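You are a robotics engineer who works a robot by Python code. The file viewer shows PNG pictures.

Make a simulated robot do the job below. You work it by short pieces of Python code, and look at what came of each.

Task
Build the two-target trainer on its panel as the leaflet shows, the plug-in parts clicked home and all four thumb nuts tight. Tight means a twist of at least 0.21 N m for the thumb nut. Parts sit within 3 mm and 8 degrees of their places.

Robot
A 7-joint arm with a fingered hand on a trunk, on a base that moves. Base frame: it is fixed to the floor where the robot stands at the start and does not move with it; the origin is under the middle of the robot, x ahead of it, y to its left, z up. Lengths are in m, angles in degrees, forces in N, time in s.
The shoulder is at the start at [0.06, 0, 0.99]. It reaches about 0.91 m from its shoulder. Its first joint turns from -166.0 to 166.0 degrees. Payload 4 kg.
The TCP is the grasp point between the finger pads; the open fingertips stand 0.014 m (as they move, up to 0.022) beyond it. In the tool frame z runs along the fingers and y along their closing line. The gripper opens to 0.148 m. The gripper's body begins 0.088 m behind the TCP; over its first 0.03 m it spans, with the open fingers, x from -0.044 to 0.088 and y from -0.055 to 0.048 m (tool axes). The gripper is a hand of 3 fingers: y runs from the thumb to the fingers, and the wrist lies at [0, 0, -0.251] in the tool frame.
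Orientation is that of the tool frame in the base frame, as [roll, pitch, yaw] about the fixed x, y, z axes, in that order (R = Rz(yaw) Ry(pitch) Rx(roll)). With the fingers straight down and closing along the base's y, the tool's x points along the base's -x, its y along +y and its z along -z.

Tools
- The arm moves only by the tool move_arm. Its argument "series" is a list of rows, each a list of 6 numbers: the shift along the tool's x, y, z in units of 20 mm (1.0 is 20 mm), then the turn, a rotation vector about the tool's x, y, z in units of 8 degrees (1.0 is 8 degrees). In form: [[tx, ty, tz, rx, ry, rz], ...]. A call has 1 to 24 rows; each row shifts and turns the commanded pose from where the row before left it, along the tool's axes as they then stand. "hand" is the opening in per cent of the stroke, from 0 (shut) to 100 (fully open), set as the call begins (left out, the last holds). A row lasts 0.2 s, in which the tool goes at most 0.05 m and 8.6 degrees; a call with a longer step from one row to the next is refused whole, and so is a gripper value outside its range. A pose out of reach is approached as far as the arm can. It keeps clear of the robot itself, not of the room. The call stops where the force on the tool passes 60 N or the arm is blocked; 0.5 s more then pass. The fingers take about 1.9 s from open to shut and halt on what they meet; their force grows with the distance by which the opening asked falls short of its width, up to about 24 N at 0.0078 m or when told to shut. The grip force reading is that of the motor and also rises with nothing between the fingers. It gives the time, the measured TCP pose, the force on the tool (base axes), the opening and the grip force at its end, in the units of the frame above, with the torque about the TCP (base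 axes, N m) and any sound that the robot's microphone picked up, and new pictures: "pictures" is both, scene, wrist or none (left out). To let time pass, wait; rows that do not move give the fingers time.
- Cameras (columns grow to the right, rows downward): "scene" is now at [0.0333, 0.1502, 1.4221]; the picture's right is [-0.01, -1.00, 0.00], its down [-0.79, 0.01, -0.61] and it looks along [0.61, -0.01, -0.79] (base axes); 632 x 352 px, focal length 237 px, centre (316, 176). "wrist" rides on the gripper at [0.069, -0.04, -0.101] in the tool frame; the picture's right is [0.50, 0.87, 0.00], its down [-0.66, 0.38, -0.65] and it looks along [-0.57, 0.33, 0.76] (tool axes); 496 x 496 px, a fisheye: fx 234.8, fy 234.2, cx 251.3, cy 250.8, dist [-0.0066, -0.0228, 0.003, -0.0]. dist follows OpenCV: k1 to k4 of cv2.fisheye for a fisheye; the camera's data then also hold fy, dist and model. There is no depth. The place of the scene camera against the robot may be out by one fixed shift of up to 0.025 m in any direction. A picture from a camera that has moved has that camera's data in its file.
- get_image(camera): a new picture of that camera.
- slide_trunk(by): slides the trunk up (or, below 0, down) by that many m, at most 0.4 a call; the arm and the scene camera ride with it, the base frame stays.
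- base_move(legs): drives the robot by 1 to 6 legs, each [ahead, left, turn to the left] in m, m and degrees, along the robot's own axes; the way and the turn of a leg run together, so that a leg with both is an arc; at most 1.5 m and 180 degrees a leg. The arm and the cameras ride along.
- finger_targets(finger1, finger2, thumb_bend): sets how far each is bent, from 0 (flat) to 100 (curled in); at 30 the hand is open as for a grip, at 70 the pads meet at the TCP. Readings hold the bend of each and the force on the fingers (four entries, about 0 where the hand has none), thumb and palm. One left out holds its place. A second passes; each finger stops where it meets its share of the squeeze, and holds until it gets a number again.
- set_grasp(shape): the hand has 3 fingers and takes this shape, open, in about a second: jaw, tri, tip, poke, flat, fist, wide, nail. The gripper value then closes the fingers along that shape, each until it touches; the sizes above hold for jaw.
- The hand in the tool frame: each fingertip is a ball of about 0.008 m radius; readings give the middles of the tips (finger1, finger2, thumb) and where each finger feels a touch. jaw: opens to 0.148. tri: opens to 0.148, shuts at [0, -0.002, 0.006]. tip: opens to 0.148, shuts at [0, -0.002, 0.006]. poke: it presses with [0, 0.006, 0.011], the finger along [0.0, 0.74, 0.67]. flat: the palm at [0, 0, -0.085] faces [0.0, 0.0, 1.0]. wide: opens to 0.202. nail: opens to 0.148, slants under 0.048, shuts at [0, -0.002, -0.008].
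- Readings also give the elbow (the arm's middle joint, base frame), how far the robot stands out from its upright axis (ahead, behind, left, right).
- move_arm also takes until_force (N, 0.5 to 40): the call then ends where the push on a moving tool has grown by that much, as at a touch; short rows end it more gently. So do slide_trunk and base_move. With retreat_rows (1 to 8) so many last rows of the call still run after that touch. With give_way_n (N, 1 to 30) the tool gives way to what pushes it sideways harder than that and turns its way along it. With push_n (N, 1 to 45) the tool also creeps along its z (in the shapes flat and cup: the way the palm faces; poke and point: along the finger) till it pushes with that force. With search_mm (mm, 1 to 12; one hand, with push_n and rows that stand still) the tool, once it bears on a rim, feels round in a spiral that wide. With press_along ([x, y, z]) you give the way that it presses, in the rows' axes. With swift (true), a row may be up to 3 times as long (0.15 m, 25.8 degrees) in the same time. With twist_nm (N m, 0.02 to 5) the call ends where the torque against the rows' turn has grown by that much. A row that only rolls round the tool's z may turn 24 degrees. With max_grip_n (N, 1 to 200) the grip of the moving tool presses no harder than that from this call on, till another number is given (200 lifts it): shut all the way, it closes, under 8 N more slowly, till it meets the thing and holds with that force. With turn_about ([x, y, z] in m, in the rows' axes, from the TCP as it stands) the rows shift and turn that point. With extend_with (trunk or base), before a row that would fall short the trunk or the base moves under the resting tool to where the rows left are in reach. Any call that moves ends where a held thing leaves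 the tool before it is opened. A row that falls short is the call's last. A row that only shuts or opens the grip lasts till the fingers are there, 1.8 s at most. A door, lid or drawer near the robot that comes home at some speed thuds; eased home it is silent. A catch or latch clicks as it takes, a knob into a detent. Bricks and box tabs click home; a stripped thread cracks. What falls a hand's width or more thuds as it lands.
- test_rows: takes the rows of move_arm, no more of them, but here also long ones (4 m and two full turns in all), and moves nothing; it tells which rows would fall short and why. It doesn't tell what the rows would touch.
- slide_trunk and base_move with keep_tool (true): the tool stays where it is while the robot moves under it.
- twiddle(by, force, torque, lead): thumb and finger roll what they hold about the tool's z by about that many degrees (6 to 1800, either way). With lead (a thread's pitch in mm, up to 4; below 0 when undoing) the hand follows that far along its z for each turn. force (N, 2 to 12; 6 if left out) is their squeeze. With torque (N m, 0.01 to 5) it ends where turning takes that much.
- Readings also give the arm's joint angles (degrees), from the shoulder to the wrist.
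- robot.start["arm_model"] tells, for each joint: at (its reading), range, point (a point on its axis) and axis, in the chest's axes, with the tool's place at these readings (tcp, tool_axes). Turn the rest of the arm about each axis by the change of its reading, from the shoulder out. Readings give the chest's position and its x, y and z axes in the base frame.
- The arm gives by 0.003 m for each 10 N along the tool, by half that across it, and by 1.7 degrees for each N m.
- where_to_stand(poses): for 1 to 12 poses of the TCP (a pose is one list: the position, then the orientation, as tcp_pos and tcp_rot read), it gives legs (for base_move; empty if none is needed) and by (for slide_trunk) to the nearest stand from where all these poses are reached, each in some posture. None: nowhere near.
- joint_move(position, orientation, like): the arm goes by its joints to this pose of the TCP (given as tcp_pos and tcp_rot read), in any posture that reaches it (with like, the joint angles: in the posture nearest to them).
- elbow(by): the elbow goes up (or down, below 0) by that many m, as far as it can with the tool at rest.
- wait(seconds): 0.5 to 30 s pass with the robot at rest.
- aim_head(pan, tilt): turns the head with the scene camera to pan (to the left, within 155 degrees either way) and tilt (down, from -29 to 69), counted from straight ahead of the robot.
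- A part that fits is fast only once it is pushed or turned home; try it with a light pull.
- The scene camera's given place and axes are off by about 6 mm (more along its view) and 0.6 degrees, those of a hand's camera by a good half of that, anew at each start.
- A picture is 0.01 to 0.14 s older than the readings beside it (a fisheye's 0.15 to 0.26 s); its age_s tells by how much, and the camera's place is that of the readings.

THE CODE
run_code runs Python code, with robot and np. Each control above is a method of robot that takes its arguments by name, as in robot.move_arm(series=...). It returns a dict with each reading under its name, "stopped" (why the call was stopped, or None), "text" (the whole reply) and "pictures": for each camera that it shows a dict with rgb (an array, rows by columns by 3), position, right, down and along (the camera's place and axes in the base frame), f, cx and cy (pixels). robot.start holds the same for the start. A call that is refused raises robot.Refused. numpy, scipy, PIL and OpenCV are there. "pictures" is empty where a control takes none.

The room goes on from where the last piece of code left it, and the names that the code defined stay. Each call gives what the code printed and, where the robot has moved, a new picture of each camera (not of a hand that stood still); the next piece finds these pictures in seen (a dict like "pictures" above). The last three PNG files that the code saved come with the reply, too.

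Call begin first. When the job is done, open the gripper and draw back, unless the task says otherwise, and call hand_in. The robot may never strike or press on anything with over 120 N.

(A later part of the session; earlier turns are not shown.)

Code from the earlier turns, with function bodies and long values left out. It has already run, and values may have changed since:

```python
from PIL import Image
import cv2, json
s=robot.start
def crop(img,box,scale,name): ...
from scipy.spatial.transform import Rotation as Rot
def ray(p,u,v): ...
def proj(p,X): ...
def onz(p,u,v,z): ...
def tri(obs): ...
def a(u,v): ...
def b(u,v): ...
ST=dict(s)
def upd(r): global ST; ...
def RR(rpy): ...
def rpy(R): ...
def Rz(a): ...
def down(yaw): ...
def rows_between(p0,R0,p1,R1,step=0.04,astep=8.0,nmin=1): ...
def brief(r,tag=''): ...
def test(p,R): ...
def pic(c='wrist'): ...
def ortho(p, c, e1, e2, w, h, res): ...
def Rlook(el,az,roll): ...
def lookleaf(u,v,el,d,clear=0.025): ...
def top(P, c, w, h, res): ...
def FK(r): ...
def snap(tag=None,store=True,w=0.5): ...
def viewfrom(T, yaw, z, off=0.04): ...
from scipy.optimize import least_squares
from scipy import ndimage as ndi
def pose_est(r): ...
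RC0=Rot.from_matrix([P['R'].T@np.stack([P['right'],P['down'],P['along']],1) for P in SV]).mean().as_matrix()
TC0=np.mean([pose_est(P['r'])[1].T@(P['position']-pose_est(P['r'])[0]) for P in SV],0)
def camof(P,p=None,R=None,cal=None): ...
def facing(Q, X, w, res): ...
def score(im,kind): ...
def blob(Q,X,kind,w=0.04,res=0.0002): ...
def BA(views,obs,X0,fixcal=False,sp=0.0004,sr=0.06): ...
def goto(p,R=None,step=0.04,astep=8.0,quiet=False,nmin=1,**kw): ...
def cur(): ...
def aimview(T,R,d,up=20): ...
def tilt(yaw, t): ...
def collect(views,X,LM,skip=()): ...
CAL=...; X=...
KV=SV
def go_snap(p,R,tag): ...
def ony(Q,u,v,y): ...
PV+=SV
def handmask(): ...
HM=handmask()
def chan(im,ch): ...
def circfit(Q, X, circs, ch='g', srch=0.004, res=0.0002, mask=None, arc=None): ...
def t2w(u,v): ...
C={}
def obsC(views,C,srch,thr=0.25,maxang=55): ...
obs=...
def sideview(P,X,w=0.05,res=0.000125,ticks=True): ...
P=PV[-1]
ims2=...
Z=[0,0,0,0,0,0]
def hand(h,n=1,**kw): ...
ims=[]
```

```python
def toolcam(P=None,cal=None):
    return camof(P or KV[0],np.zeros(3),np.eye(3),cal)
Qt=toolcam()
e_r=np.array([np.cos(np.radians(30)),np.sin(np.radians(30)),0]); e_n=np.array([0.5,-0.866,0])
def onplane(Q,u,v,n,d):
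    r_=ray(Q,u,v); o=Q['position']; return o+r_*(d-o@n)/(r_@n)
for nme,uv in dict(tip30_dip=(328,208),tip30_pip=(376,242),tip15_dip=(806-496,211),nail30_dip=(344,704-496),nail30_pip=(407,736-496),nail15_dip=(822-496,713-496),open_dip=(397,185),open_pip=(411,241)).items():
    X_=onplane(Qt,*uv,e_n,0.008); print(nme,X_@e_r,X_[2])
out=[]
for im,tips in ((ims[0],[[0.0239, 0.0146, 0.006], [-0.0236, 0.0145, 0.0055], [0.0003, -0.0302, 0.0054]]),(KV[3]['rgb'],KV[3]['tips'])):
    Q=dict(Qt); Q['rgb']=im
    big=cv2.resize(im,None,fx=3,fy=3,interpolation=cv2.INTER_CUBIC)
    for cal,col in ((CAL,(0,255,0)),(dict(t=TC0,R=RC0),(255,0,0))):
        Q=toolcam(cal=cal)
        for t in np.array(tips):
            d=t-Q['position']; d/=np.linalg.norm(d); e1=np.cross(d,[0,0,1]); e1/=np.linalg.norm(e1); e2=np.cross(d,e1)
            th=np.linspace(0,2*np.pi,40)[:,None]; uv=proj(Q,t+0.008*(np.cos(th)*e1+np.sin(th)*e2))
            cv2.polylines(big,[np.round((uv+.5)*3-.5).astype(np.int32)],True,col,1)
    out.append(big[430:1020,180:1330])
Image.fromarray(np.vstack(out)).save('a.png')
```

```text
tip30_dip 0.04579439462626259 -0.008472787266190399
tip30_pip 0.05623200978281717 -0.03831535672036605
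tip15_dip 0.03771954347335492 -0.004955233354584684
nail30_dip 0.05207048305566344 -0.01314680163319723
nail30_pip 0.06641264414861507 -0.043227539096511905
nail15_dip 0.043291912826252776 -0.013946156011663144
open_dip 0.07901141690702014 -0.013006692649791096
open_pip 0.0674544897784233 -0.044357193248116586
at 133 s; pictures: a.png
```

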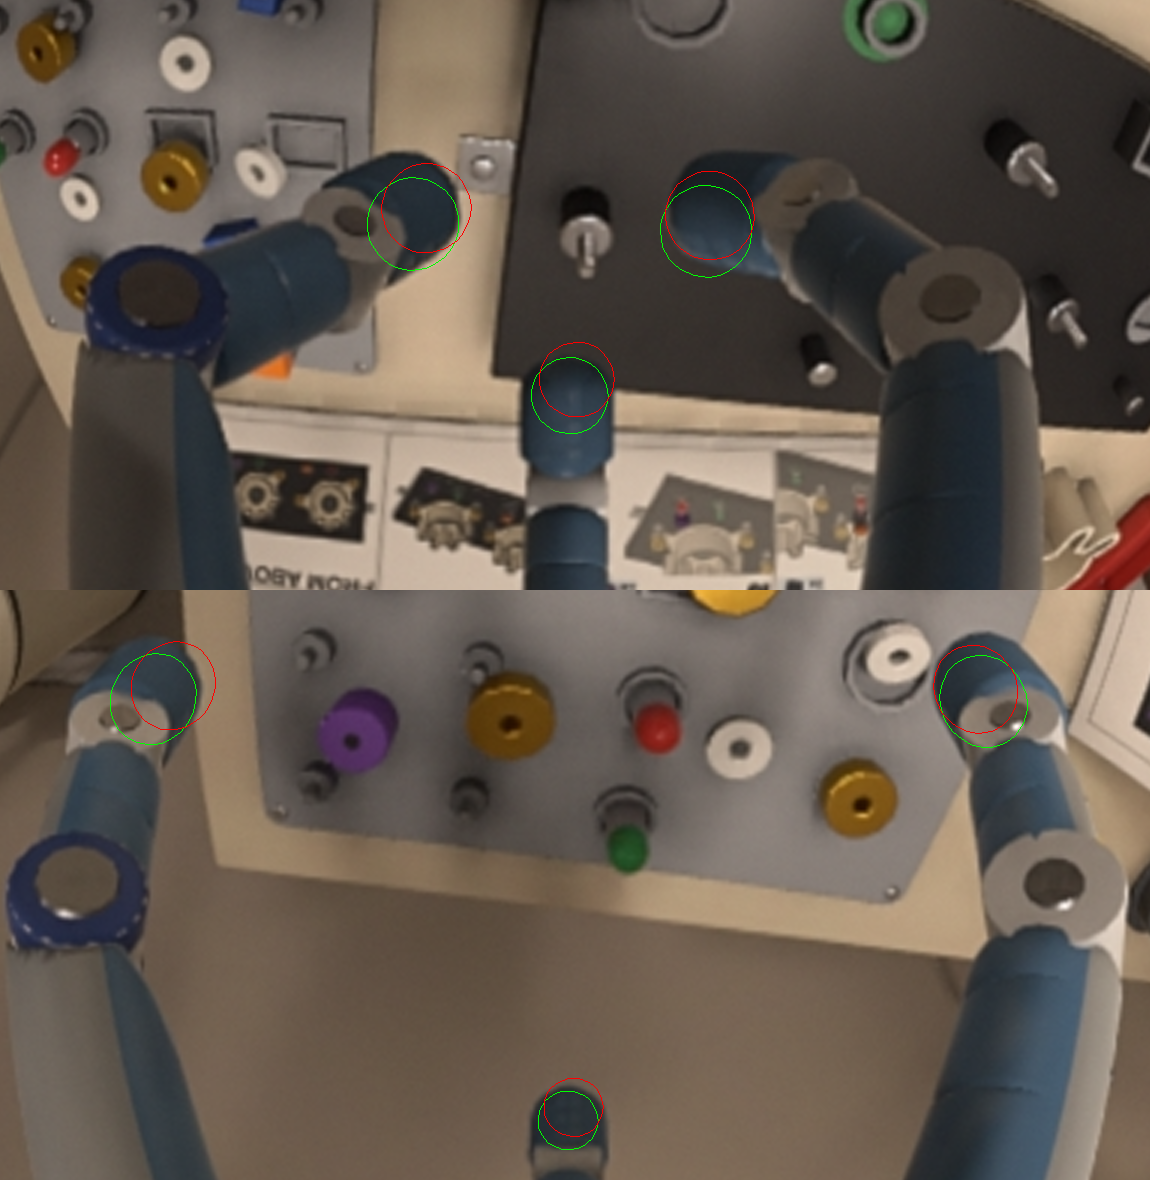

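```python
def setw(w,n=2,**kw): return hand(100*w/0.148,n,**kw)
def vmove(dz,step=0.004,**kw):
    # vertical move (world z), relative to the commanded pose
    p0,R0=cur(); n=int(max(1,np.ceil(abs(dz)/step-1e-9))); t=R0.T@np.array([0,0,dz/n])/0.02
    rows=[[float(t[0]),float(t[1]),float(t[2]),0,0,0]]*n
    while rows:
        r=upd(robot.move_arm(series=rows[:24],**kw)); rows=rows[24:]
        if r['stopped']: break
    return r
def show(r=None,tag=''):
    r=r or ST; p,R=pose_est(r)
    print(tag,'t',r['t'],'p',p,'rpy',np.round(rpy(R),1),'F',r['force'],'T',r['torque'],'w',r['width'],'gf',r['gripper_force'],'ff',r['finger forces'],'stop',r['stopped'],{k:v for k,v in r.items() if k not in STD})
STD=set(s.keys())|{'pictures','text','joints allow a turn about the tool\'s z of'}
upd(robot.set_grasp(shape='tip')); setw(0.025)
goto([0.49,0.0,0.83],down(150),quiet=True)
goto([0.483,-0.03,0.803],down(170),quiet=True); show()
r=vmove(-0.02,0.001,until_force=3); show(); print(r['text'])
r=upd(robot.wait(seconds=0.5)); show()
vmove(0.03,0.01)
upd(robot.set_grasp(shape='nail')) if False else None
```

```text
t 139.7 p [ 0.4827 -0.0309  0.8033] rpy [-179.9   -0.1  170.1] F [-0.7, -0.9, 0.7] T [0.0, 0.01, 0.01] w 0.0251 gf 0.1 ff [0.0, 0.0, 0.1, 0.0, 0.0, 0.1] stop None {}
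 t 141.7 p [ 0.4822 -0.0327  0.7967] rpy [-179.9    0.   170. ] F [0.7, -0.6, 1.5] T [0.03, -0.02, -0.01] w 0.0253 gf 0.1 ff [0.3, 0.1, 0.0, 0.0, 0.3, 0.0] stop stopped in row 8: the force on the tool changed by as much as was asked; the commanded pose now lies on the row's line, as far along as the tool got {'touch': [[0.0158, 0.0109, 0.0144], None, None], 'stopped in row 8': "the force on the tool changed by as much as was asked; the commanded pose now lies on the row's line, as far along as the tool got"}
t: 141.7
tcp_pos: [0.4815, -0.0322, 0.7958]
tcp_rot: [-179.9, 0.0, 170.0]
force: [0.7, -0.6, 1.5]
torque: [0.03, -0.02, -0.01]
width: 0.0253
gripper_force: 0.1
shape: tip
bend: [63.0, 63.0, 63.0]
finger forces: [0.3, 0.1, 0.0, 0.0, 0.3, 0.0]
fingertips: [[0.0178, 0.0103, 0.0056], [-0.0181, 0.0101, 0.0066], [0.0, -0.0209, 0.0059]]
touch: [[0.0158, 0.0109, 0.0144], -, -]
joint angles: [-9.1, 49.6, -16.3, 111.2, 31.9, 23.6, -111.4]
elbow: [0.3362, 0.0333, 1.3307]
joints allow a turn about the tool's z of: [310.0, -140.0]
trunk travel left (down, up): [-0.575, 0.015]
robot x, y, heading: [0.0001, -0.002, -0.2]
stands out: [0.543, 0.285, 0.329, 0.261]
chest position: [0.0004, 0.0002, 1.1406]
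chest axes: [[1.0, 0.0, 0.0], [0.0, 1.0, -0.0001], [0.0, 0.0001, 1.0]]
head pan, tilt: [-0.5, 52.6]
stopped in row 8: the force on the tool changed by as much as was asked; the commanded pose now lies on the row's line, as far along as the tool got
 t 142.2 p [ 0.4824 -0.0311  0.7969] rpy [-179.9    0.   170.1] F [0.9, -0.3, 1.2] T [0.02, -0.01, 0.01] w 0.0253 gf 0.0 ff [0.4, 0.1, 0.1, 0.1, 0.4, 0.1] stop None {'mean force': [0.01, -0.26, 0.87], 'touch': [[0.0159, 0.0109, 0.0153], None, None]}
at 143 s; pictures: scene, wrist
```

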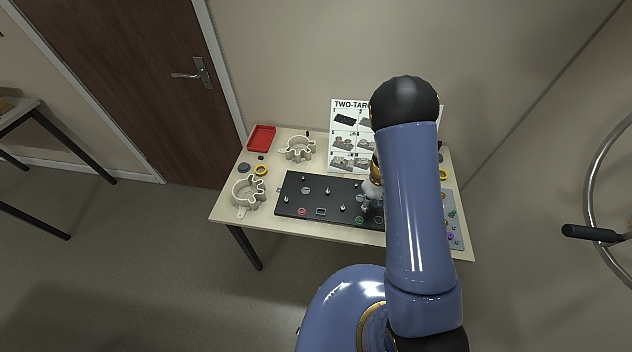

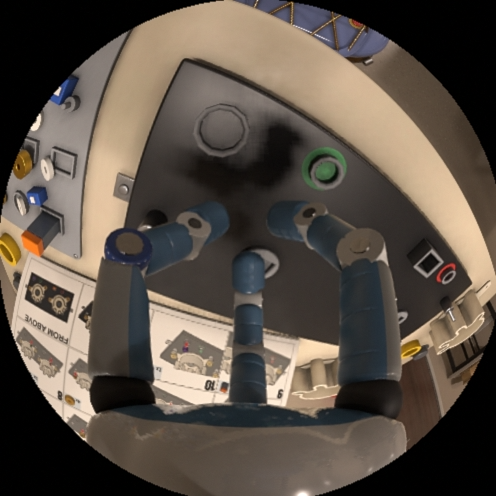

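```python
CAL['t']=CAL['t']+np.array([0,0,-0.003])
for n in X: X[n]=X[n]+[0,0,0.003]
for n in C: C[n]['X']=C[n]['X']+[0,0,0.003]
def avgtop(views,c,w,res,ang=0,maxang=40,grid=0.005,med=False):
    e2=Rz(ang)@np.array([1.,0,0]); e1=Rz(ang)@np.array([0,-1.,0]); acc=[];ws=[]
    for P in views:
        Q=camof(P); d=np.array(c)-Q['position']; dist=np.linalg.norm(d)
        if abs(P['R'][2,2])<0.99 or np.degrees(np.arccos(-d[2]/dist))>maxang or dist>0.27: continue
        Qm=dict(Q); Qm['rgb']=P.get('mask',HM).astype(np.float32)
        m=np.clip(ortho(Qm,c,e1,e2,w,w,res),0,1)
        acc.append(ortho(Q,c,e1,e2,w,w,res).astype(float)*m[...,None]); ws.append(m)
    im=(np.sum(acc,0)/(np.sum(ws,0)[...,None]+1e-6)).clip(0,255).astype(np.uint8); n=im.shape[0]
    if grid:
        k=int(w/2/grid)
        for i in range(-k,k+1):
            for j in range(-k,k+1):
                cv2.circle(im,(int(round(n/2-.5+i*grid/res)),int(round(n/2-.5+j*grid/res))),2 if i==j==0 else 1,(255,0,0) if (i==0 or j==0) else (0,255,0),-1)
    return im
PA=-9.27
ims=[avgtop(KV,[*X['b2'][:2],0.7825],0.05,0.000125,ang=-20),avgtop(KV,[*X['b1'][:2],0.7825],0.05,0.000125,ang=3),avgtop(PV,C['sR']['X'],0.05,0.000125,ang=PA)]
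ims2=[sideview(KV[9],[*X['b2'][:2],0.78]),sideview(KV[12],[*X['b2'][:2],0.78]),avgtop(PV,C['sL']['X'],0.05,0.000125,ang=PA)]
Image.fromarray(np.vstack([np.hstack(ims),np.hstack(ims2)])).save('a.png')
```

```text
at 143 s; pictures: a.png
```

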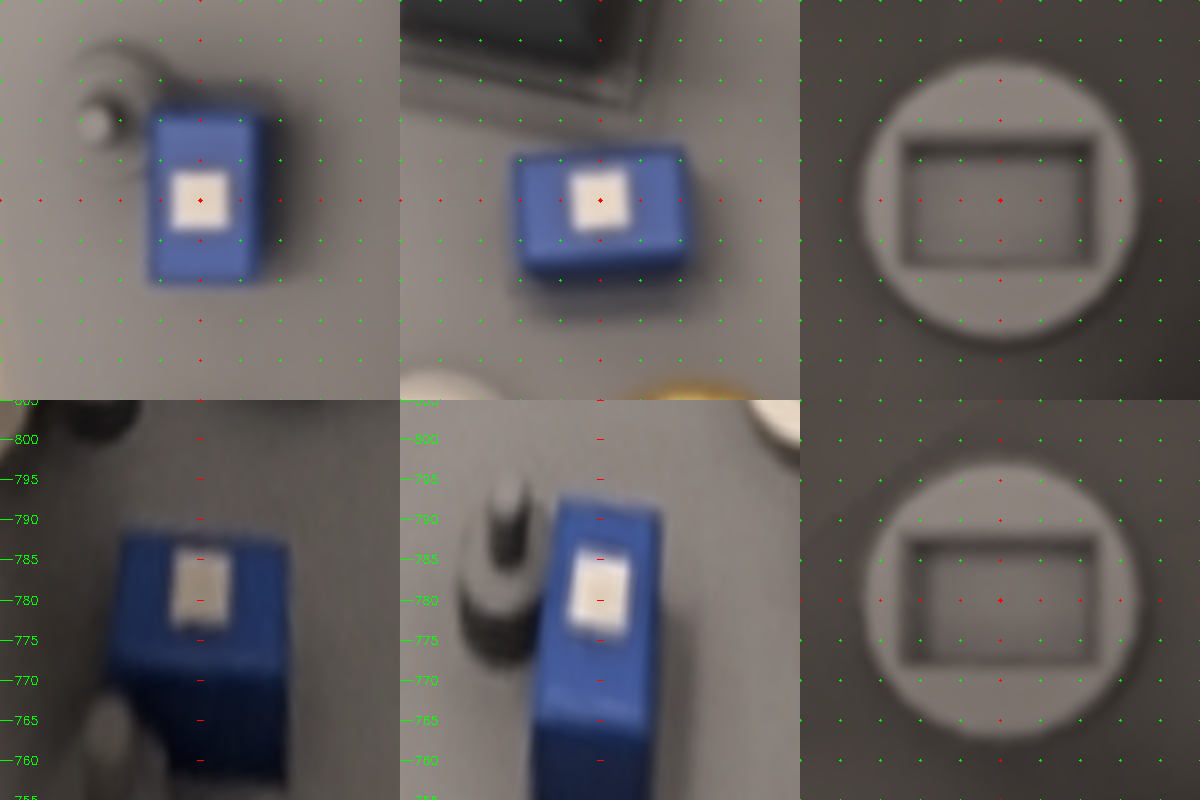

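```python
def label(im,c,res,step=0.01):
    n,m=im.shape[:2]
    for x in np.arange(np.ceil((c[0]-n*res/2)/step)*step,c[0]+n*res/2,step):
        v=int(round(n/2-.5-(x-c[0])/res)); cv2.putText(im,'%.0f'%(x*1000),(0,v+4),0,0.4,(0,255,0))
        for y in np.arange(np.ceil((c[1]-m*res/2)/step)*step,c[1]+m*res/2,step):
            u=int(round(m/2-.5-(y-c[1])/res)); cv2.circle(im,(u,v),1,(255,0,0),-1)
    for y in np.arange(np.ceil((c[1]-m*res/2)/step)*step,c[1]+m*res/2,step):
        u=int(round(m/2-.5-(y-c[1])/res)); cv2.putText(im,'%.0f'%(y*1000),(u-16,12),0,0.4,(0,255,0))
    return im
p,R=viewfrom((0.55,-0.235),150,0.88,0.0)
goto([0.50,-0.1,0.89],down(150),quiet=True); hand(100)
print(p)
goto([0.585,-0.235,0.905],down(150),quiet=True); K1=snap('sw',store=False)
goto([0.56,-0.16,0.885],down(100),quiet=True)
goto([0.545,-0.30,0.885],down(70),quiet=True); K2=snap('sw',store=False)
c=[0.53,-0.245,0.774]
Image.fromarray(label(top(camof(K1),c,0.12,0.12,0.00015).copy(),c,0.00015)).save('a.png')
Image.fromarray(label(top(camof(K2),c,0.12,0.12,0.00015).copy(),c,0.00015)).save('b.png')
```

```text
[ 0.6298 -0.2349  0.88  ]
at 151 s; pictures: scene, wrist, a.png, b.png
```

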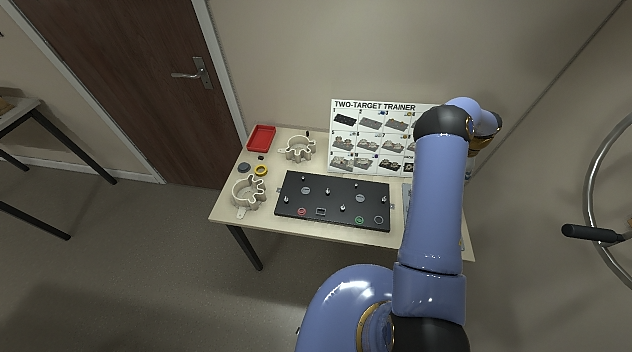

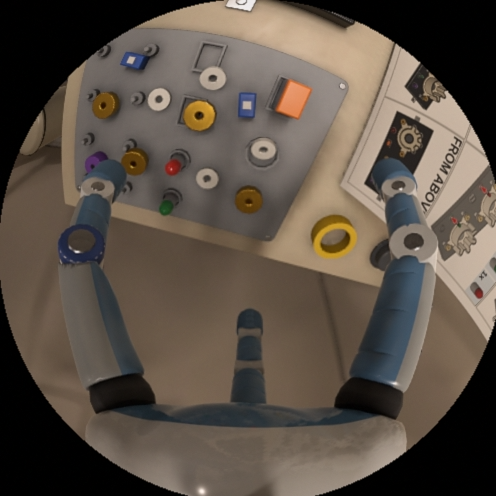

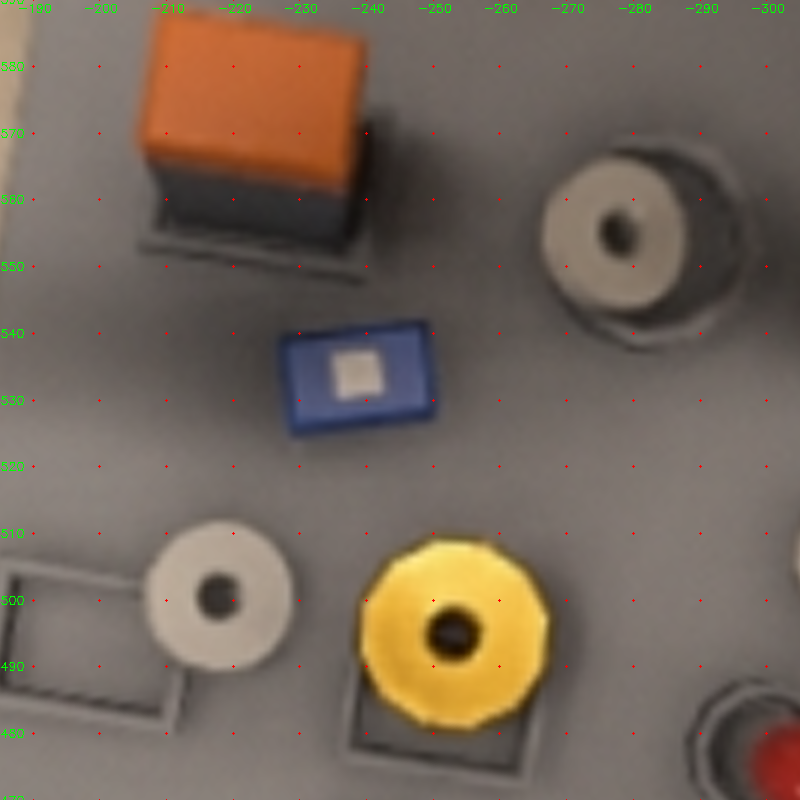

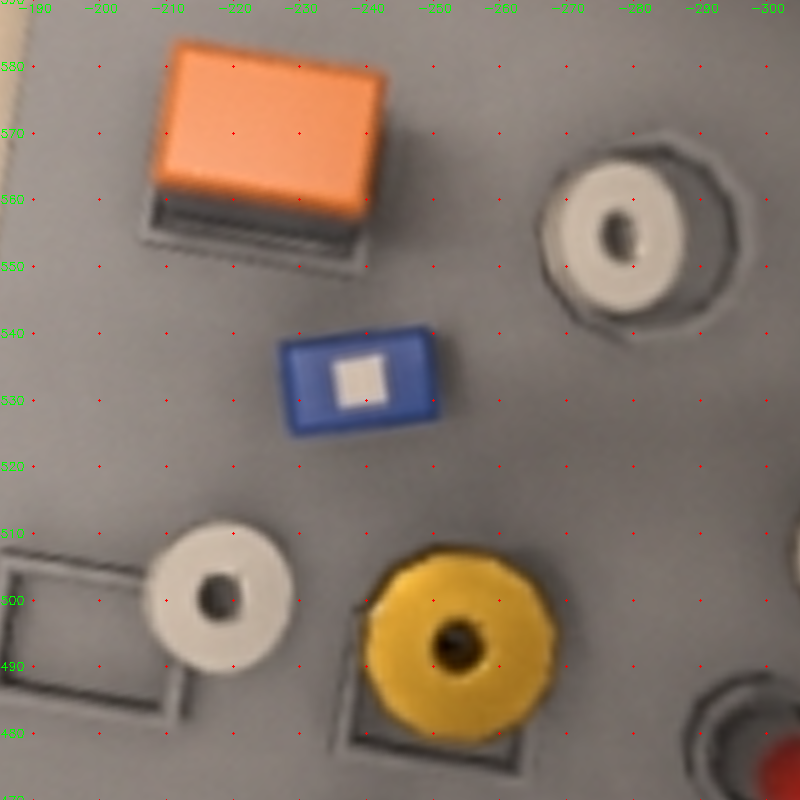

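```python
from scipy.optimize import minimize
def rectpts(a,b,n=10,inset=0.15):
    t=np.linspace(-1+inset,1-inset,n); P_=[];N_=[]
    for sg in(1,-1):
        P_+=[(sg*a/2,x*b/2) for x in t]; N_+=[(sg,0)]*n
        P_+=[(x*a/2,sg*b/2) for x in t]; N_+=[(0,sg)]*n
    return np.array(P_),np.array(N_,float)
def circpts(r,n=48,c=(0,0),a0=0,a1=360):
    th=np.radians(np.linspace(a0,a1,n,endpoint=(a1-a0<360))); N_=np.stack([np.cos(th),np.sin(th)],1); return N_*r+np.array(c),N_
def gradimg(P,ch,sig=0.7):
    key='_g'+ch+str(sig)
    if key not in P:
        f=P['rgb'].astype(np.float32)
        g=(f[...,2]-f[...,0])/(f.sum(2)+30)*3 if ch=='blue' else chan(P['rgb'],ch)
        P[key]=(ndi.gaussian_filter(g,sig,order=(0,1)),ndi.gaussian_filter(g,sig,order=(1,0)))
    return P[key]
def escore(P,Q,parts,X,ang,sig=0.7,sat=0.15):
    # parts: list of (pts2d, normals2d, dz, channel, polarity(+1 bright inside), weight)
    Rm=Rz(ang)[:2,:2]; S=0;W=0
    for pts,nr,dz,ch,pol,wt in parts:
        A=np.c_[pts@Rm.T+X[:2],np.full(len(pts),X[2]+dz)]; Nn=nr@Rm.T
        Tn=np.c_[-Nn[:,1],Nn[:,0],np.zeros(len(pts))]
        uv=proj(Q,A); t=proj(Q,A+Tn*1e-4)-uv; o=proj(Q,A+np.c_[Nn,np.zeros(len(pts))]*1e-4)-uv
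        n_=np.c_[t[:,1],-t[:,0]]; n_/=np.linalg.norm(n_,axis=1)[:,None]; n_*=np.sign((n_*o).sum(1))[:,None]
        gx,gy=gradimg(P,ch,sig)
        d=ndi.map_coordinates(gx,[uv[:,1],uv[:,0]],order=1)*n_[:,0]+ndi.map_coordinates(gy,[uv[:,1],uv[:,0]],order=1)*n_[:,1]
        v=np.arcsinh(np.abs(d)/sat) if pol==0 else np.arcsinh(-pol*d/sat)
        S+=wt*v.mean(); W+=wt
    return S/W
def efit(P,parts,X,ang=0,srch=0.003,asrch=0,Q=None,fitz=False,sig=0.7):
    Q=Q or camof(P); X=np.array(X,float); best=None
    g=np.arange(-srch,srch+1e-9,0.001)
    for da in (np.arange(-asrch,asrch+1e-9,4) if asrch else [0]):
        for dx in g:
            for dy in g:
                sc=escore(P,Q,parts,X+[dx,dy,0],ang+da,1.3)
                if best is None or sc>best[0]: best=(sc,dx,dy,da)
    def un(x): return X+np.array([x[0],x[1],x[3] if fitz else 0])/1000,ang+(x[2]*2 if asrch else 0)
    x0=np.array([best[1]*1000,best[2]*1000,best[3]/2,0])
    sol=minimize(lambda x:-escore(P,Q,parts,*un(x),sig)+1e-5*(x[2]-x0[2])**2+1e-5*x[3]**2,x0,method='Nelder-Mead',options=dict(initial_simplex=np.vstack([x0,x0+0.5*np.eye(4)]),xatol=0.01,fatol=1e-5))
    Xf,af=un(sol.x); return Xf,af,-sol.fun
def draw(P,items,c,w=0.07,res=0.00012,Q=None):
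    Q=Q or camof(P); im,e1,e2=facing(Q,c,w,res); im=im.copy(); n=im.shape[0]; c=np.array(c,float); d0=c-Q['position']
    for parts,X_,ang,col in items:
        for pts,nr,dz,*_ in parts:
            A=np.c_[pts@Rz(ang)[:2,:2].T+np.array(X_)[:2],np.full(len(pts),X_[2]+dz)]
            D=A-Q['position']; B=D*((d0@d0)/(D@d0))[:,None]-d0
            for b_ in B: cv2.circle(im,(int(round(n/2-.5+b_@e1/res)),int(round(n/2-.5-b_@e2/res))),1,col,-1)
    return im
M_plug=[(*rectpts(0.007,0.007,6),0,'g',1,1),(*rectpts(0.0215,0.0135,10),0,'blue',1,1)]
M_sock=[(*circpts(0.0172),0,'g',1,1),(*rectpts(0.0245,0.0165,10),0,'g',-1,0.5)]
def yawnow(): 
    R=cur()[1]; return np.degrees(np.arctan2(R[1,0],R[0,0]))
YAW=70.0   # unwrapped yaw of the tool
def fly(p,yaw,**kw):
    # straight line with an unwrapped yaw, tool down
    global YAW
    p0,R0=cur(); y0=yawnow(); y0+=360*np.round((YAW-y0)/360); p=np.array(p,float)
    n=int(max(1,np.ceil(abs(yaw-y0)/100)))
    rows=[];Rp=R0;pp=p0
    for i in range(1,n+1):
        pi=p0+(p-p0)*i/n; Ri=down(y0+(yaw-y0)*i/n); rows+=rows_between(pp,Rp,pi,Ri,kw.get('step',0.04),8.0); pp,Rp=pi,Ri
    kw.pop('step',None)
    while rows:
        r=upd(robot.move_arm(series=rows[:24],**kw)); rows=rows[24:]
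        if r['stopped']: print('STOP',r['stopped']); break
    y1=yawnow(); YAW=y1+360*np.round((yaw-y1)/360)
    e=cur()[0]-p
    if np.linalg.norm(e)>0.004 or abs(YAW-yaw)>2: print('fly error',e,YAW-yaw, r['text'][-400:])
    return r
fly([0.4245,-0.1983,0.88],-20); setw(0.032)
fly([0.4245,-0.1983,0.88],-110); print(ST['joint angles'])
fly([0.4245,-0.1983,0.815],-110)
P=snap(store=False); show()
Xb,ab,sc=efit(P,M_plug,[0.4245,-0.1983,0.7815],-20,asrch=8); print(Xb,ab,sc)
Image.fromarray(draw(P,[(M_plug,Xb,ab,(255,0,0))],Xb,0.09)).save('a.png')
```

```text
[-22.5, 63.6, -69.1, 115.2, 72.4, 61.5, 116.7]
 t 161.2 p [ 0.4246 -0.1983  0.8166] rpy [ 179.9    0.1 -109.8] F [-0.6, 0.0, 0.1] T [0.0, 0.0, -0.02] w 0.0324 gf 0.0 ff [0.1, 0.0, 0.0, 0.0, 0.0, 0.1] stop None {'mean force': [0.32, 0.0, -0.25]}
[ 0.424  -0.1985  0.7815] -19.015371419272675 0.9150919854865108
at 161 s; pictures: scene, wrist, a.png
```

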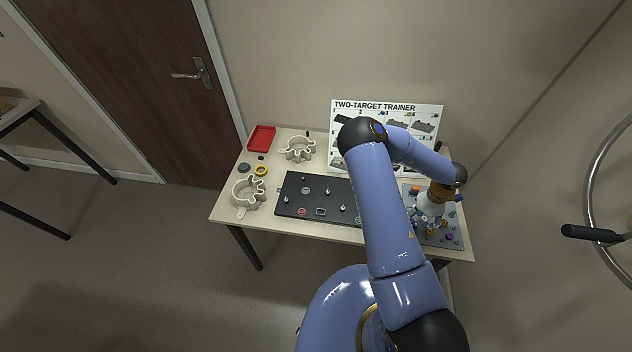

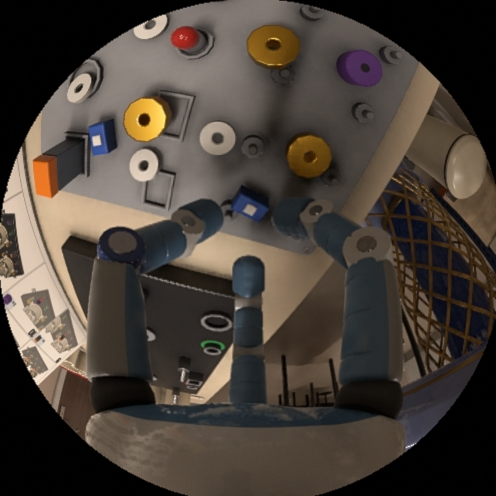

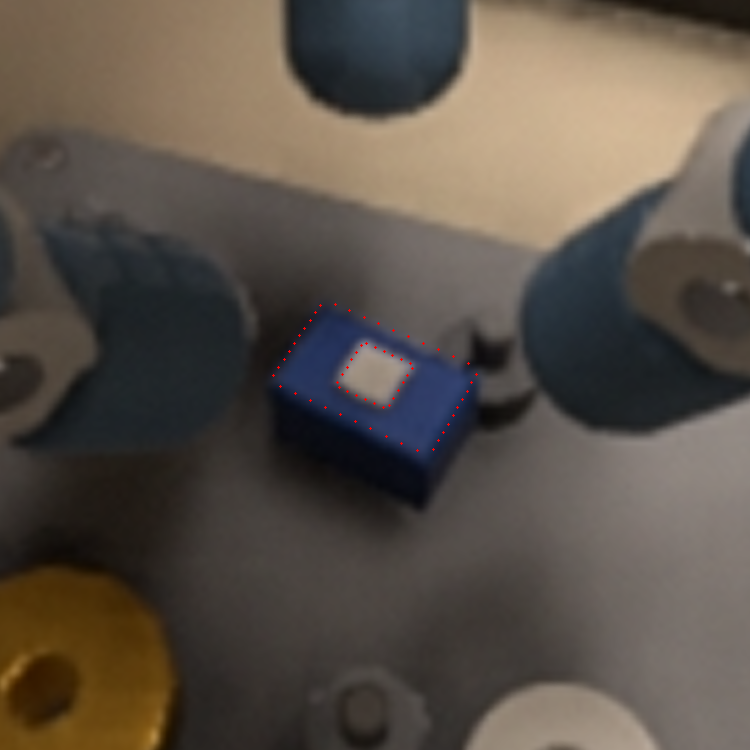

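```python
def rel(d,**kw):
    p0,R0=cur(); d=np.array(d,float); step=kw.pop('step',0.004)
    n=int(max(1,np.ceil(np.linalg.norm(d)/step-1e-9))); t=R0.T@d/n/0.02
    rows=[[float(t[0]),float(t[1]),float(t[2]),0,0,0]]*n
    while rows:
        r=upd(robot.move_arm(series=rows[:24],**kw)); rows=rows[24:]
        if r['stopped']: break
    return r
def spin(deg,**kw):
    # change the world yaw by deg
    global YAW
    n=int(max(1,np.ceil(abs(deg)/16)))
    r=upd(robot.move_arm(series=[[0,0,0,0,0,float(-deg/8/n)]]*n,**kw)); YAW+=deg; return r
setw(0.028); spin(0.8)
p=cur()[0]
rel([0.4242-p[0],-0.1984-p[1],0.800-p[2]],step=0.008); show()
r=vmove(0.7862-cur()[0][2],0.002,until_force=2.5); show()
P=snap(store=False); Image.fromarray(draw(P,[],Xb,0.09)).save('a.png'); show(); print(ST['fingertips'])
```

```text
t 163.6 p [ 0.4245 -0.1976  0.801 ] rpy [ 180.     0.1 -109.2] F [-0.3, 1.0, 0.7] T [-0.01, -0.04, 0.02] w 0.0279 gf 0.1 ff [0.1, 0.0, 0.2, 0.0, 0.0, 0.0] stop None {}
 t 165.5 p [ 0.4262 -0.1985  0.7855] rpy [ 180.     0.1 -109.2] F [-0.9, 0.1, 0.4] T [-0.01, -0.01, 0.02] w 0.0279 gf 0.1 ff [0.0, 0.0, 0.2, 0.1, 0.0, 0.0] stop None {}
 t 166.0 p [ 0.4258 -0.1984  0.7856] rpy [ 180.     0.1 -109.3] F [0.9, -0.1, -0.5] T [0.0, 0.0, -0.03] w 0.0279 gf 0.2 ff [0.0, 0.1, 0.0, 0.1, 0.0, 0.0] stop None {'mean force': [-0.18, 0.01, -0.14]}
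[[0.0192, 0.0104, 0.0057], [-0.0192, 0.0111, 0.006], [-0.0004, -0.0218, 0.0058]]
at 166 s; pictures: scene, wrist, a.png
```

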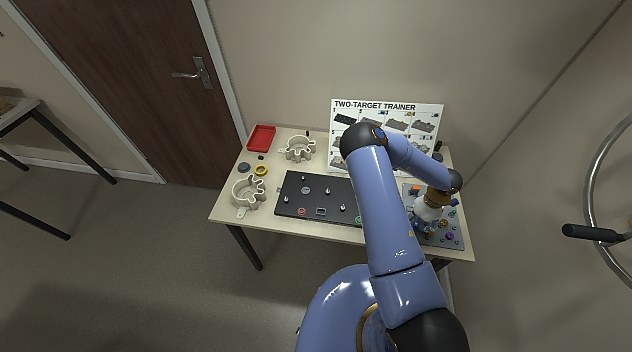

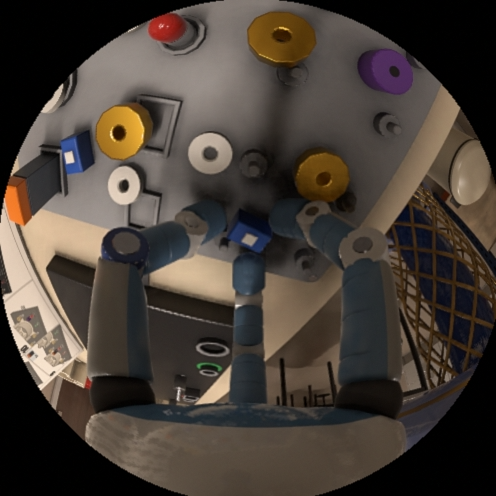

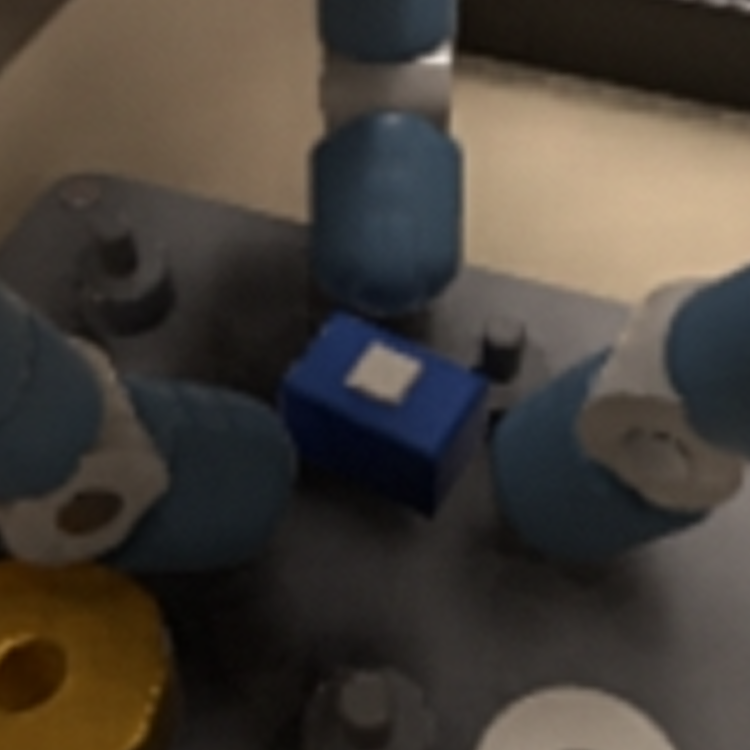

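```python
r=hand(0,2,max_grip_n=6); show(); print(r['fingertips'])
r=upd(robot.wait(seconds=0.5)); show(); print(r['fingertips'])
r=vmove(0.03,0.005); P=snap(store=False); show(); print(ST['fingertips'])
def inhand(P,parts,zt,ang=90,asrch=12,srch=0.004,fitz=False,xy=(0,0)):
    # pose in a frame with the tool at the origin, pointing down, yaw 0 (x=tool x, y=-tool y, z=-tool z)
    Q=camof(P,np.zeros(3),down(0))
    Xh,ah,sc=efit(P,parts,[xy[0],xy[1],zt],ang,srch,asrch,Q=Q,fitz=fitz); return Xh,ah,sc,Q
Xh,ah,sc,Q=inhand(P,M_plug,0.7815-0.7856); print(Xh,ah,sc)
print(inhand(P,M_plug,0.7815-0.7856,fitz=True)[:3])
Image.fromarray(draw(P,[(M_plug,Xh,ah,(255,0,0))],Xh,0.07,Q=Q)).save('a.png')
```

```text
t 167.3 p [ 0.4258 -0.1985  0.7855] rpy [ 180.     0.1 -109.3] F [0.2, -0.1, -0.3] T [0.02, -0.02, -0.01] w 0.0142 gf 6.0 ff [5.3, 5.1, 0.0, 0.0, 5.1, 0.0] stop None {'mean force': [0.13, 0.03, 0.16], 'touch': [[0.0072, 0.0072, 0.0062], [-0.0069, 0.0066, 0.0052], [-0.0001, -0.0091, 0.0066]]}
[[0.0117, 0.0072, 0.0063], [-0.0129, 0.0066, 0.0054], [-0.001, -0.0149, 0.0055]]
 t 167.8 p [ 0.4258 -0.1985  0.7855] rpy [ 180.     0.1 -109.3] F [-0.1, 0.6, 0.1] T [0.02, -0.02, 0.01] w 0.0142 gf 6.2 ff [5.3, 5.0, 0.1, 0.0, 5.1, 0.1] stop None {'mean force': [0.05, -0.1, 0.14], 'touch': [[0.0066, 0.0072, 0.006], [-0.0066, 0.0067, 0.0058], [-0.0003, -0.0086, 0.0062]]}
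[[0.0117, 0.0072, 0.0063], [-0.0129, 0.0066, 0.0054], [-0.001, -0.0149, 0.0055]]
 t 169.9 p [ 0.4251 -0.1984  0.8144] rpy [ 180.     0.1 -109.3] F [-0.1, 0.3, -0.8] T [0.0, -0.01, 0.02] w 0.0142 gf 6.6 ff [5.2, 5.0, 0.1, 0.1, 5.0, 0.0] stop None {'mean force': [-0.16, -0.35, 0.01], 'touch': [[0.0069, 0.0074, 0.0061], [-0.0071, 0.0071, 0.0054], [0.0, -0.0093, 0.0056]]}
[[0.0117, 0.0072, 0.0063], [-0.0129, 0.0066, 0.0054], [-0.001, -0.0149, 0.0055]]
[-0.001  -0.0031 -0.0041] 83.58251480134122 0.902313573403271
(array([-0.0082, -0.0072, -0.0142]), np.float64(88.32396405882378), np.float64(1.0241937880532443))
at 170 s; pictures: scene, wrist, a.png
```

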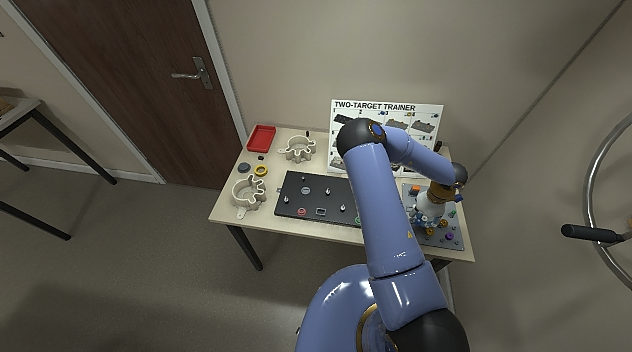

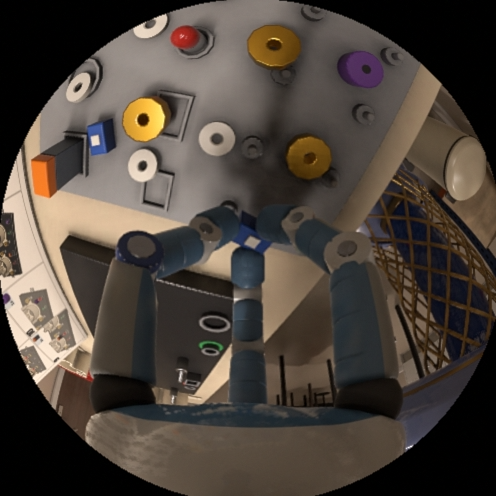

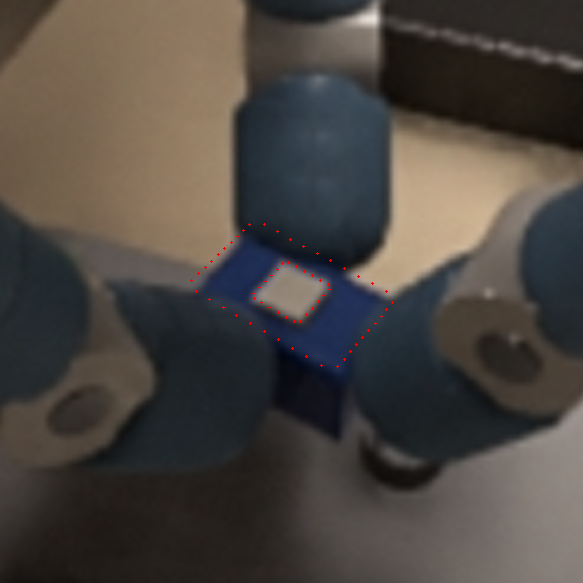

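```python
vmove(0.05,0.02)
sR=C['sR']['X']; sL=C['sL']['X']
fly([0.50,-0.10,0.87],-40)
P0=snap(store=False)
fly([sR[0],sR[1],0.87],PA)
fly([sR[0],sR[1],0.825],PA)
P=snap(store=False); show()
Xs,as_,sc=efit(P,M_sock,sR,PA+90,asrch=4); print(Xs,as_,sc,sR)
def handtop(P,zt,w=0.04,res=0.0001):
    Q=camof(P,np.zeros(3),down(0)); im=top(Q,[0,0,zt],w,w,res)
    im=(255*(im/255.)**0.6).astype(np.uint8)
    return label(im,[0,0,0],res,0.005)
Image.fromarray(np.hstack([handtop(P0,-0.003),handtop(P,-0.003),cv2.resize(draw(P,[(M_sock,Xs,as_,(255,0,0))],Xs,0.06),(400,400))])).save('a.png')
```

```text
t 177.3 p [ 0.5306 -0.0069  0.823 ] rpy [179.7   0.   -9.3] F [-0.2, 0.0, 0.3] T [0.02, 0.01, 0.0] w 0.0142 gf 6.1 ff [4.9, 4.9, 0.0, 0.0, 3.5, 0.1] stop None {'mean force': [-0.35, -0.35, -0.04], 'touch': [[0.0064, 0.0071, 0.0059], [-0.0069, 0.0082, 0.0065], [0.0005, -0.0086, 0.0051]]}
[ 0.53   -0.0054  0.7871] 78.24464014029238 0.5665041686666177 [ 0.5294 -0.0062  0.7871]
at 177 s; pictures: scene, wrist, a.png
```

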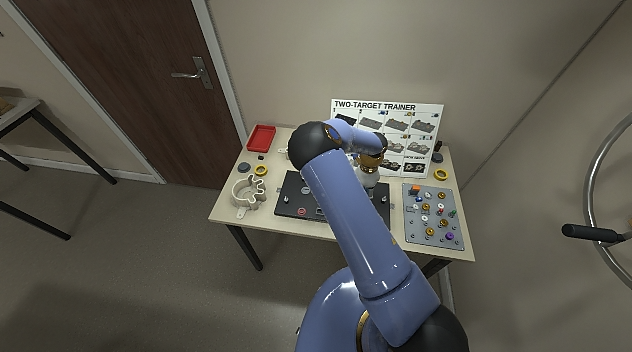

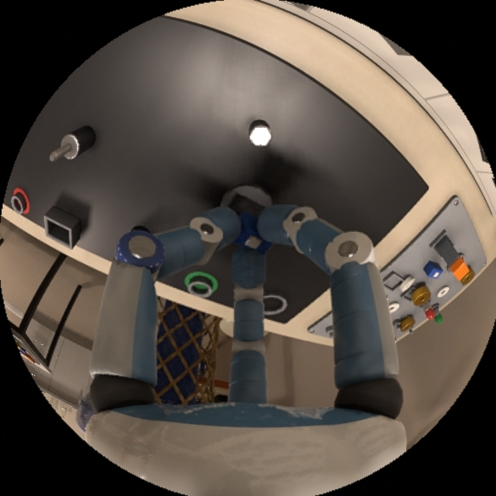

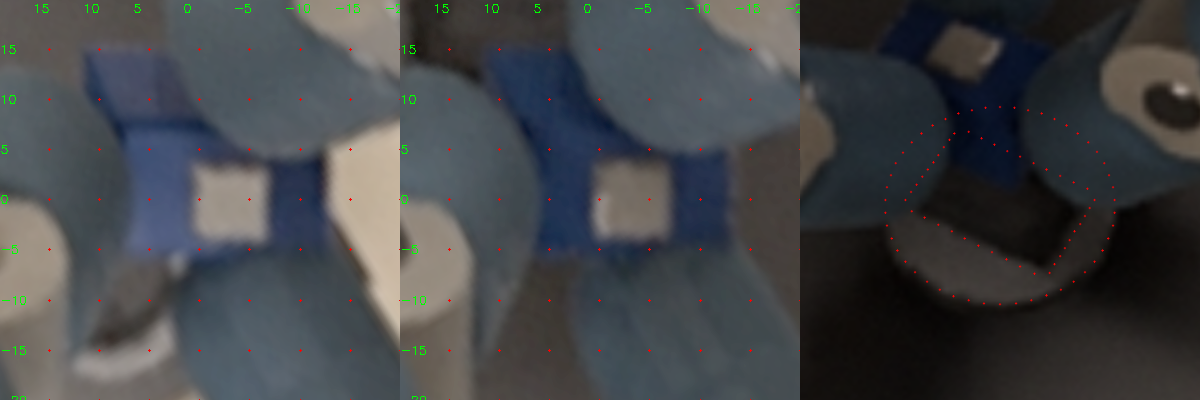

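```python
def settle(p,yaw=None,tol=0.0005,n=4,R=None):
    for i in range(n):
        p0,R0=cur(); e=np.array(p)-p0
        Rt=R if R is not None else (down(yaw) if yaw is not None else R0)
        rv=Rot.from_matrix(R0.T@Rt).as_rotvec()
        if np.abs(e).max()<tol and np.degrees(np.linalg.norm(rv))<0.4: break
        if np.degrees(np.linalg.norm(rv))<0.25: Rt=R0
        upd(robot.move_arm(series=rows_between(p0,R0,p0+e*(1 if i==0 else 0.8),Rt,0.006)+[Z]))
    return cur()[0]-np.array(p)
tgt=np.array([0.5302,-0.0028,0.8055])
print(settle(tgt,PA)); P=snap(store=False); show()
Xs,as_,sc=efit(P,[(*circpts(0.0172,24,a0=-60,a1=-10),0,'g',1,1)]+M_sock,sR,PA+90,asrch=0,srch=0.001); print(Xs,as_,sc)
Q=camof(P); p,R=cur()
box=[(*rectpts(0.0203,0.0133,12,0),0,'g',1,1),(*rectpts(0.0203,0.0133,12,0),-0.012,'g',1,1)]
im=draw(P,[(M_sock,sR,PA+90,(255,0,0)),(box,p+R@np.array([0,0.003,0.0041]),PA+90,(0,255,0))],p+[0,0,-0.012],0.06,0.00008)
im=(255*(im/255.)**0.55).astype(np.uint8)
Image.fromarray(im).save('a.png')
```

```text
[0.0006 0.0002 0.0005]
 t 180.6 p [ 0.5308 -0.0026  0.806 ] rpy [-179.9   -0.1   -9.5] F [0.4, 0.0, 0.4] T [0.04, 0.0, -0.02] w 0.0145 gf 5.9 ff [5.8, 5.7, 0.1, 0.1, 3.6, 0.0] stop None {'mean force': [0.18, 0.45, -0.45], 'touch': [[0.0063, 0.0069, 0.0058], [-0.0071, 0.0082, 0.0061], [-0.0001, -0.0075, 0.0048]]}
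[ 0.5304 -0.0041  0.7871] 80.73 0.5138310169497761
at 181 s; pictures: scene, wrist, a.png
```

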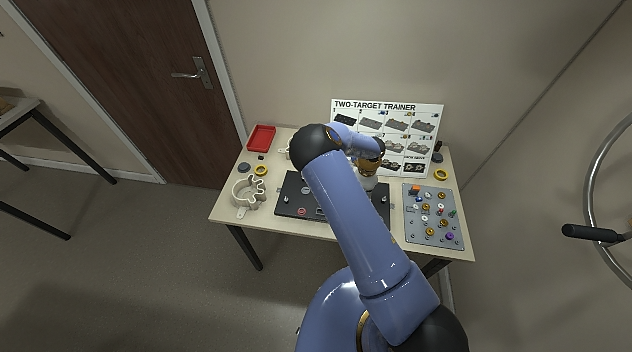

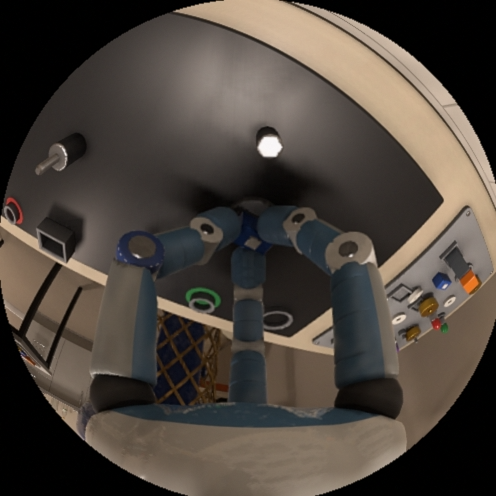

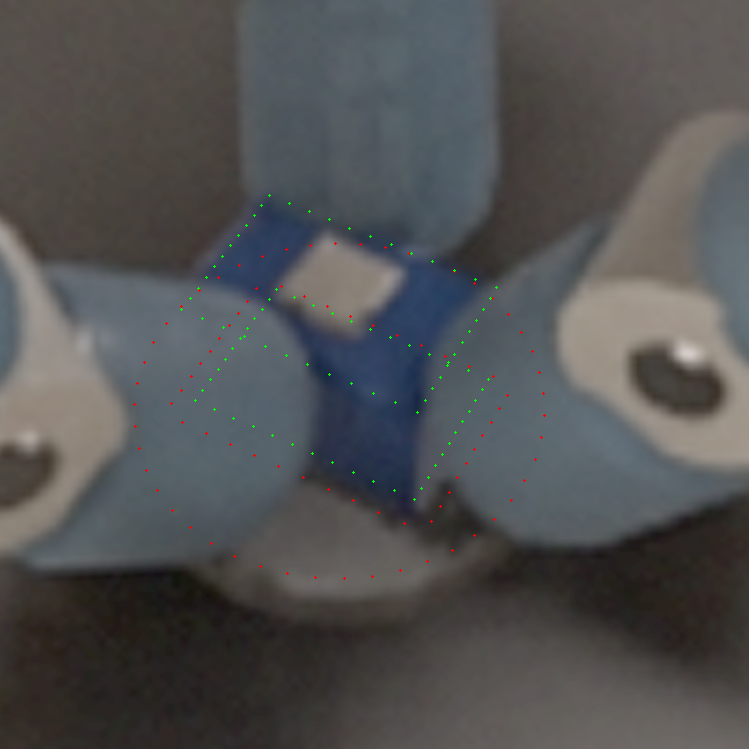

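```python
LMK={n:C[n] for n in ('sR','sL','gh','rh','kh','shR1','shR2','shL1','shL2','pR','pL')}
LMK['pL']['X']=LMK['pR']['X']+(C['sL']['X']-C['sR']['X'])
def handmask_now(P):
    m=np.zeros((496,496),np.uint8); cv2.circle(m,(248,248),240,1,-1)
    Q=toolcam(P)
    for t in P['tips']:
        r_=np.hypot(t[0],t[1]); e=np.array([t[0],t[1],0])/r_
        dip=e*(r_+np.interp(r_,[0.02,0.082],[0.019,-0.003]))+[0,0,-0.009]; pip=e*np.interp(r_,[0.01,0.03,0.082],[0.05,0.058,0.068])+[0,0,-0.04]; mcp=e*0.035+[0,0,-0.09]
        for A_,B_,rad in ((t,dip,0.011),(dip,pip,0.011),(pip,mcp,0.012)):
            for k in np.linspace(0,1,10):
                c=A_+(B_-A_)*k; uv=proj(Q,c); cv2.circle(m,(int(uv[0]),int(uv[1])),int(235*rad/np.linalg.norm(c-Q['position']))+2,0,-1)
    m[400:]=0
    return m
def localize(P,names=None,srch=0.003,sp=0.002,sr=0.15,verbose=True,maxang=56,LM_=None,thr=0.25):
    LM_=LM_ or LMK
    p0,R0=pose_est(P['r']); P['mask']=handmask_now(P); p,R=P.get('pose') or (p0+OFF,R0); pp=p.copy()
    for it in range(2):
        Q=camof(P,p,R); obs=[]
        for n in (names or LM_):
            c=LM_[n]; d=c['X']-Q['position']
            if np.degrees(np.arccos(-d[2]/np.linalg.norm(d)))>maxang or np.linalg.norm(d)>0.3: continue
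            o=circfit(Q,c['X'],c['c'],c.get('ch','g'),srch if it==0 else 0.0015,mask=P['mask'])
            if o is not None and o[1]>thr: obs.append((n,proj(Q,o[0])))
        if not obs: print('no landmarks'); return None
        def f(x):
            Q=camof(P,pp+x[:3],Rot.from_rotvec(x[3:]).as_matrix()@R0)
            return np.concatenate([(proj(Q,LM_[n]['X'])-uv)/0.3 for n,uv in obs]+[x[:3]/[sp,sp,0.001],x[3:]/np.radians(sr)])
        sol=least_squares(f,np.zeros(6),loss='soft_l1',x_scale=0.001); p=pp+sol.x[:3]; R=Rot.from_rotvec(sol.x[3:]).as_matrix()@R0
    P['pose']=(p,R)
    if verbose: print('loc d(mm)',np.round((p-p0)*1000,2),'rot',np.round(np.degrees(sol.x[3:]),2),{n:np.round(sol.fun[2*i:2*i+2]*0.3,1).tolist() for i,(n,_) in enumerate(obs)})
    return p,R
OFF=np.zeros(3)
localize(P); print(P['pose'][0]); localize(P0)
print(FK(ST)[0],ST['tcp_pos'],ST['joint angles'])
Image.fromarray(P['rgb']*P['mask'][...,None]).save('a.png')
```

```text
loc d(mm) [-0.9  -0.5   0.03] rot [-0.02 -0.01  0.01] {'gh': [0.2, 0.0], 'shL1': [-0.1, -0.1], 'pR': [-0.1, 0.1]}
[ 0.5299 -0.0031  0.806 ]
loc d(mm) [-0.12  0.1  -0.62] rot [-0.11  0.02 -0.14] {'sR': [0.4, -0.0], 'shR1': [-0.2, 0.2], 'shL1': [0.0, -0.0], 'pR': [-0.1, -0.2]}
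[ 0.5313 -0.002   0.8062] [0.5297, -0.0032, 0.8071] [-36.0, 65.8, -50.6, 100.9, 67.6, 49.8, 51.6]
at 181 s; pictures: a.png
```

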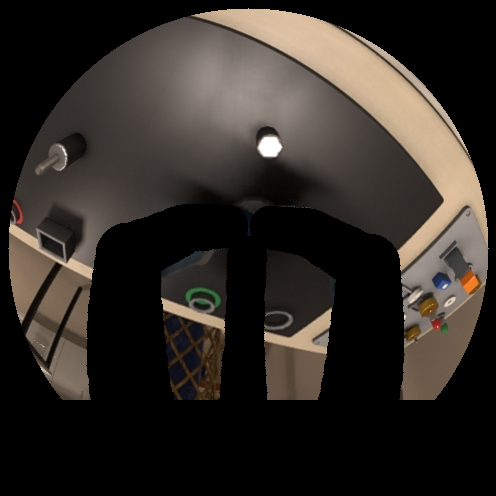

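```python
r=vmove(-0.007,0.001,until_force=3); show()
P=snap(store=False); show(); localize(P); print(ST['fingertips'])
def look(P,w=0.06,dz=-0.012,items=(),gam=0.6,res=None):
    p,R=P.get('pose') or pose_est(P['r'])
    im=draw(P,items,p+[0,0,dz],w,res or w/600); return (255*(im/255.)**gam).astype(np.uint8)
Image.fromarray(look(P,items=[(M_sock,sR,PA+90,(255,0,0))])).save('a.png')
```

```text
t 182.6 p [ 0.5302 -0.0028  0.8011] rpy [-180.    -0.    -9.5] F [-0.8, -0.2, 1.7] T [0.0, -0.02, 0.02] w 0.0143 gf 5.8 ff [7.4, 5.7, 0.1, 0.0, 3.5, 0.1] stop stopped in row 7: the force on the tool changed by as much as was asked; the commanded pose now lies on the row's line, as far along as the tool got {'touch': [[0.0081, 0.0066, 0.0078], [-0.0074, 0.0084, 0.0058], [0.0001, -0.0082, 0.0047]], 'stopped in row 7': "the force on the tool changed by as much as was asked; the commanded pose now lies on the row's line, as far along as the tool got"}
 t 183.2 p [ 0.5302 -0.0028  0.8012] rpy [-180.    -0.    -9.5] F [-0.1, -0.7, 1.7] T [-0.04, -0.02, -0.02] w 0.0144 gf 5.6 ff [7.2, 5.7, 0.1, 0.0, 3.5, 0.0] stop None {'mean force': [-0.14, -0.32, 1.22], 'touch': [[0.0086, 0.007, 0.0079], [-0.0074, 0.0076, 0.0053], [0.0001, -0.0071, 0.0057]]}
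loc d(mm) [ 0.29 -0.95  1.08] rot [ 0.03 -0.01 -0.02] {'shL1': [-0.1, -0.0], 'pR': [0.0, 0.0]}
[[0.0131, 0.0071, 0.0067], [-0.0129, 0.0088, 0.0057], [0.0005, -0.0136, 0.0052]]
at 183 s; pictures: scene, wrist, a.png
```

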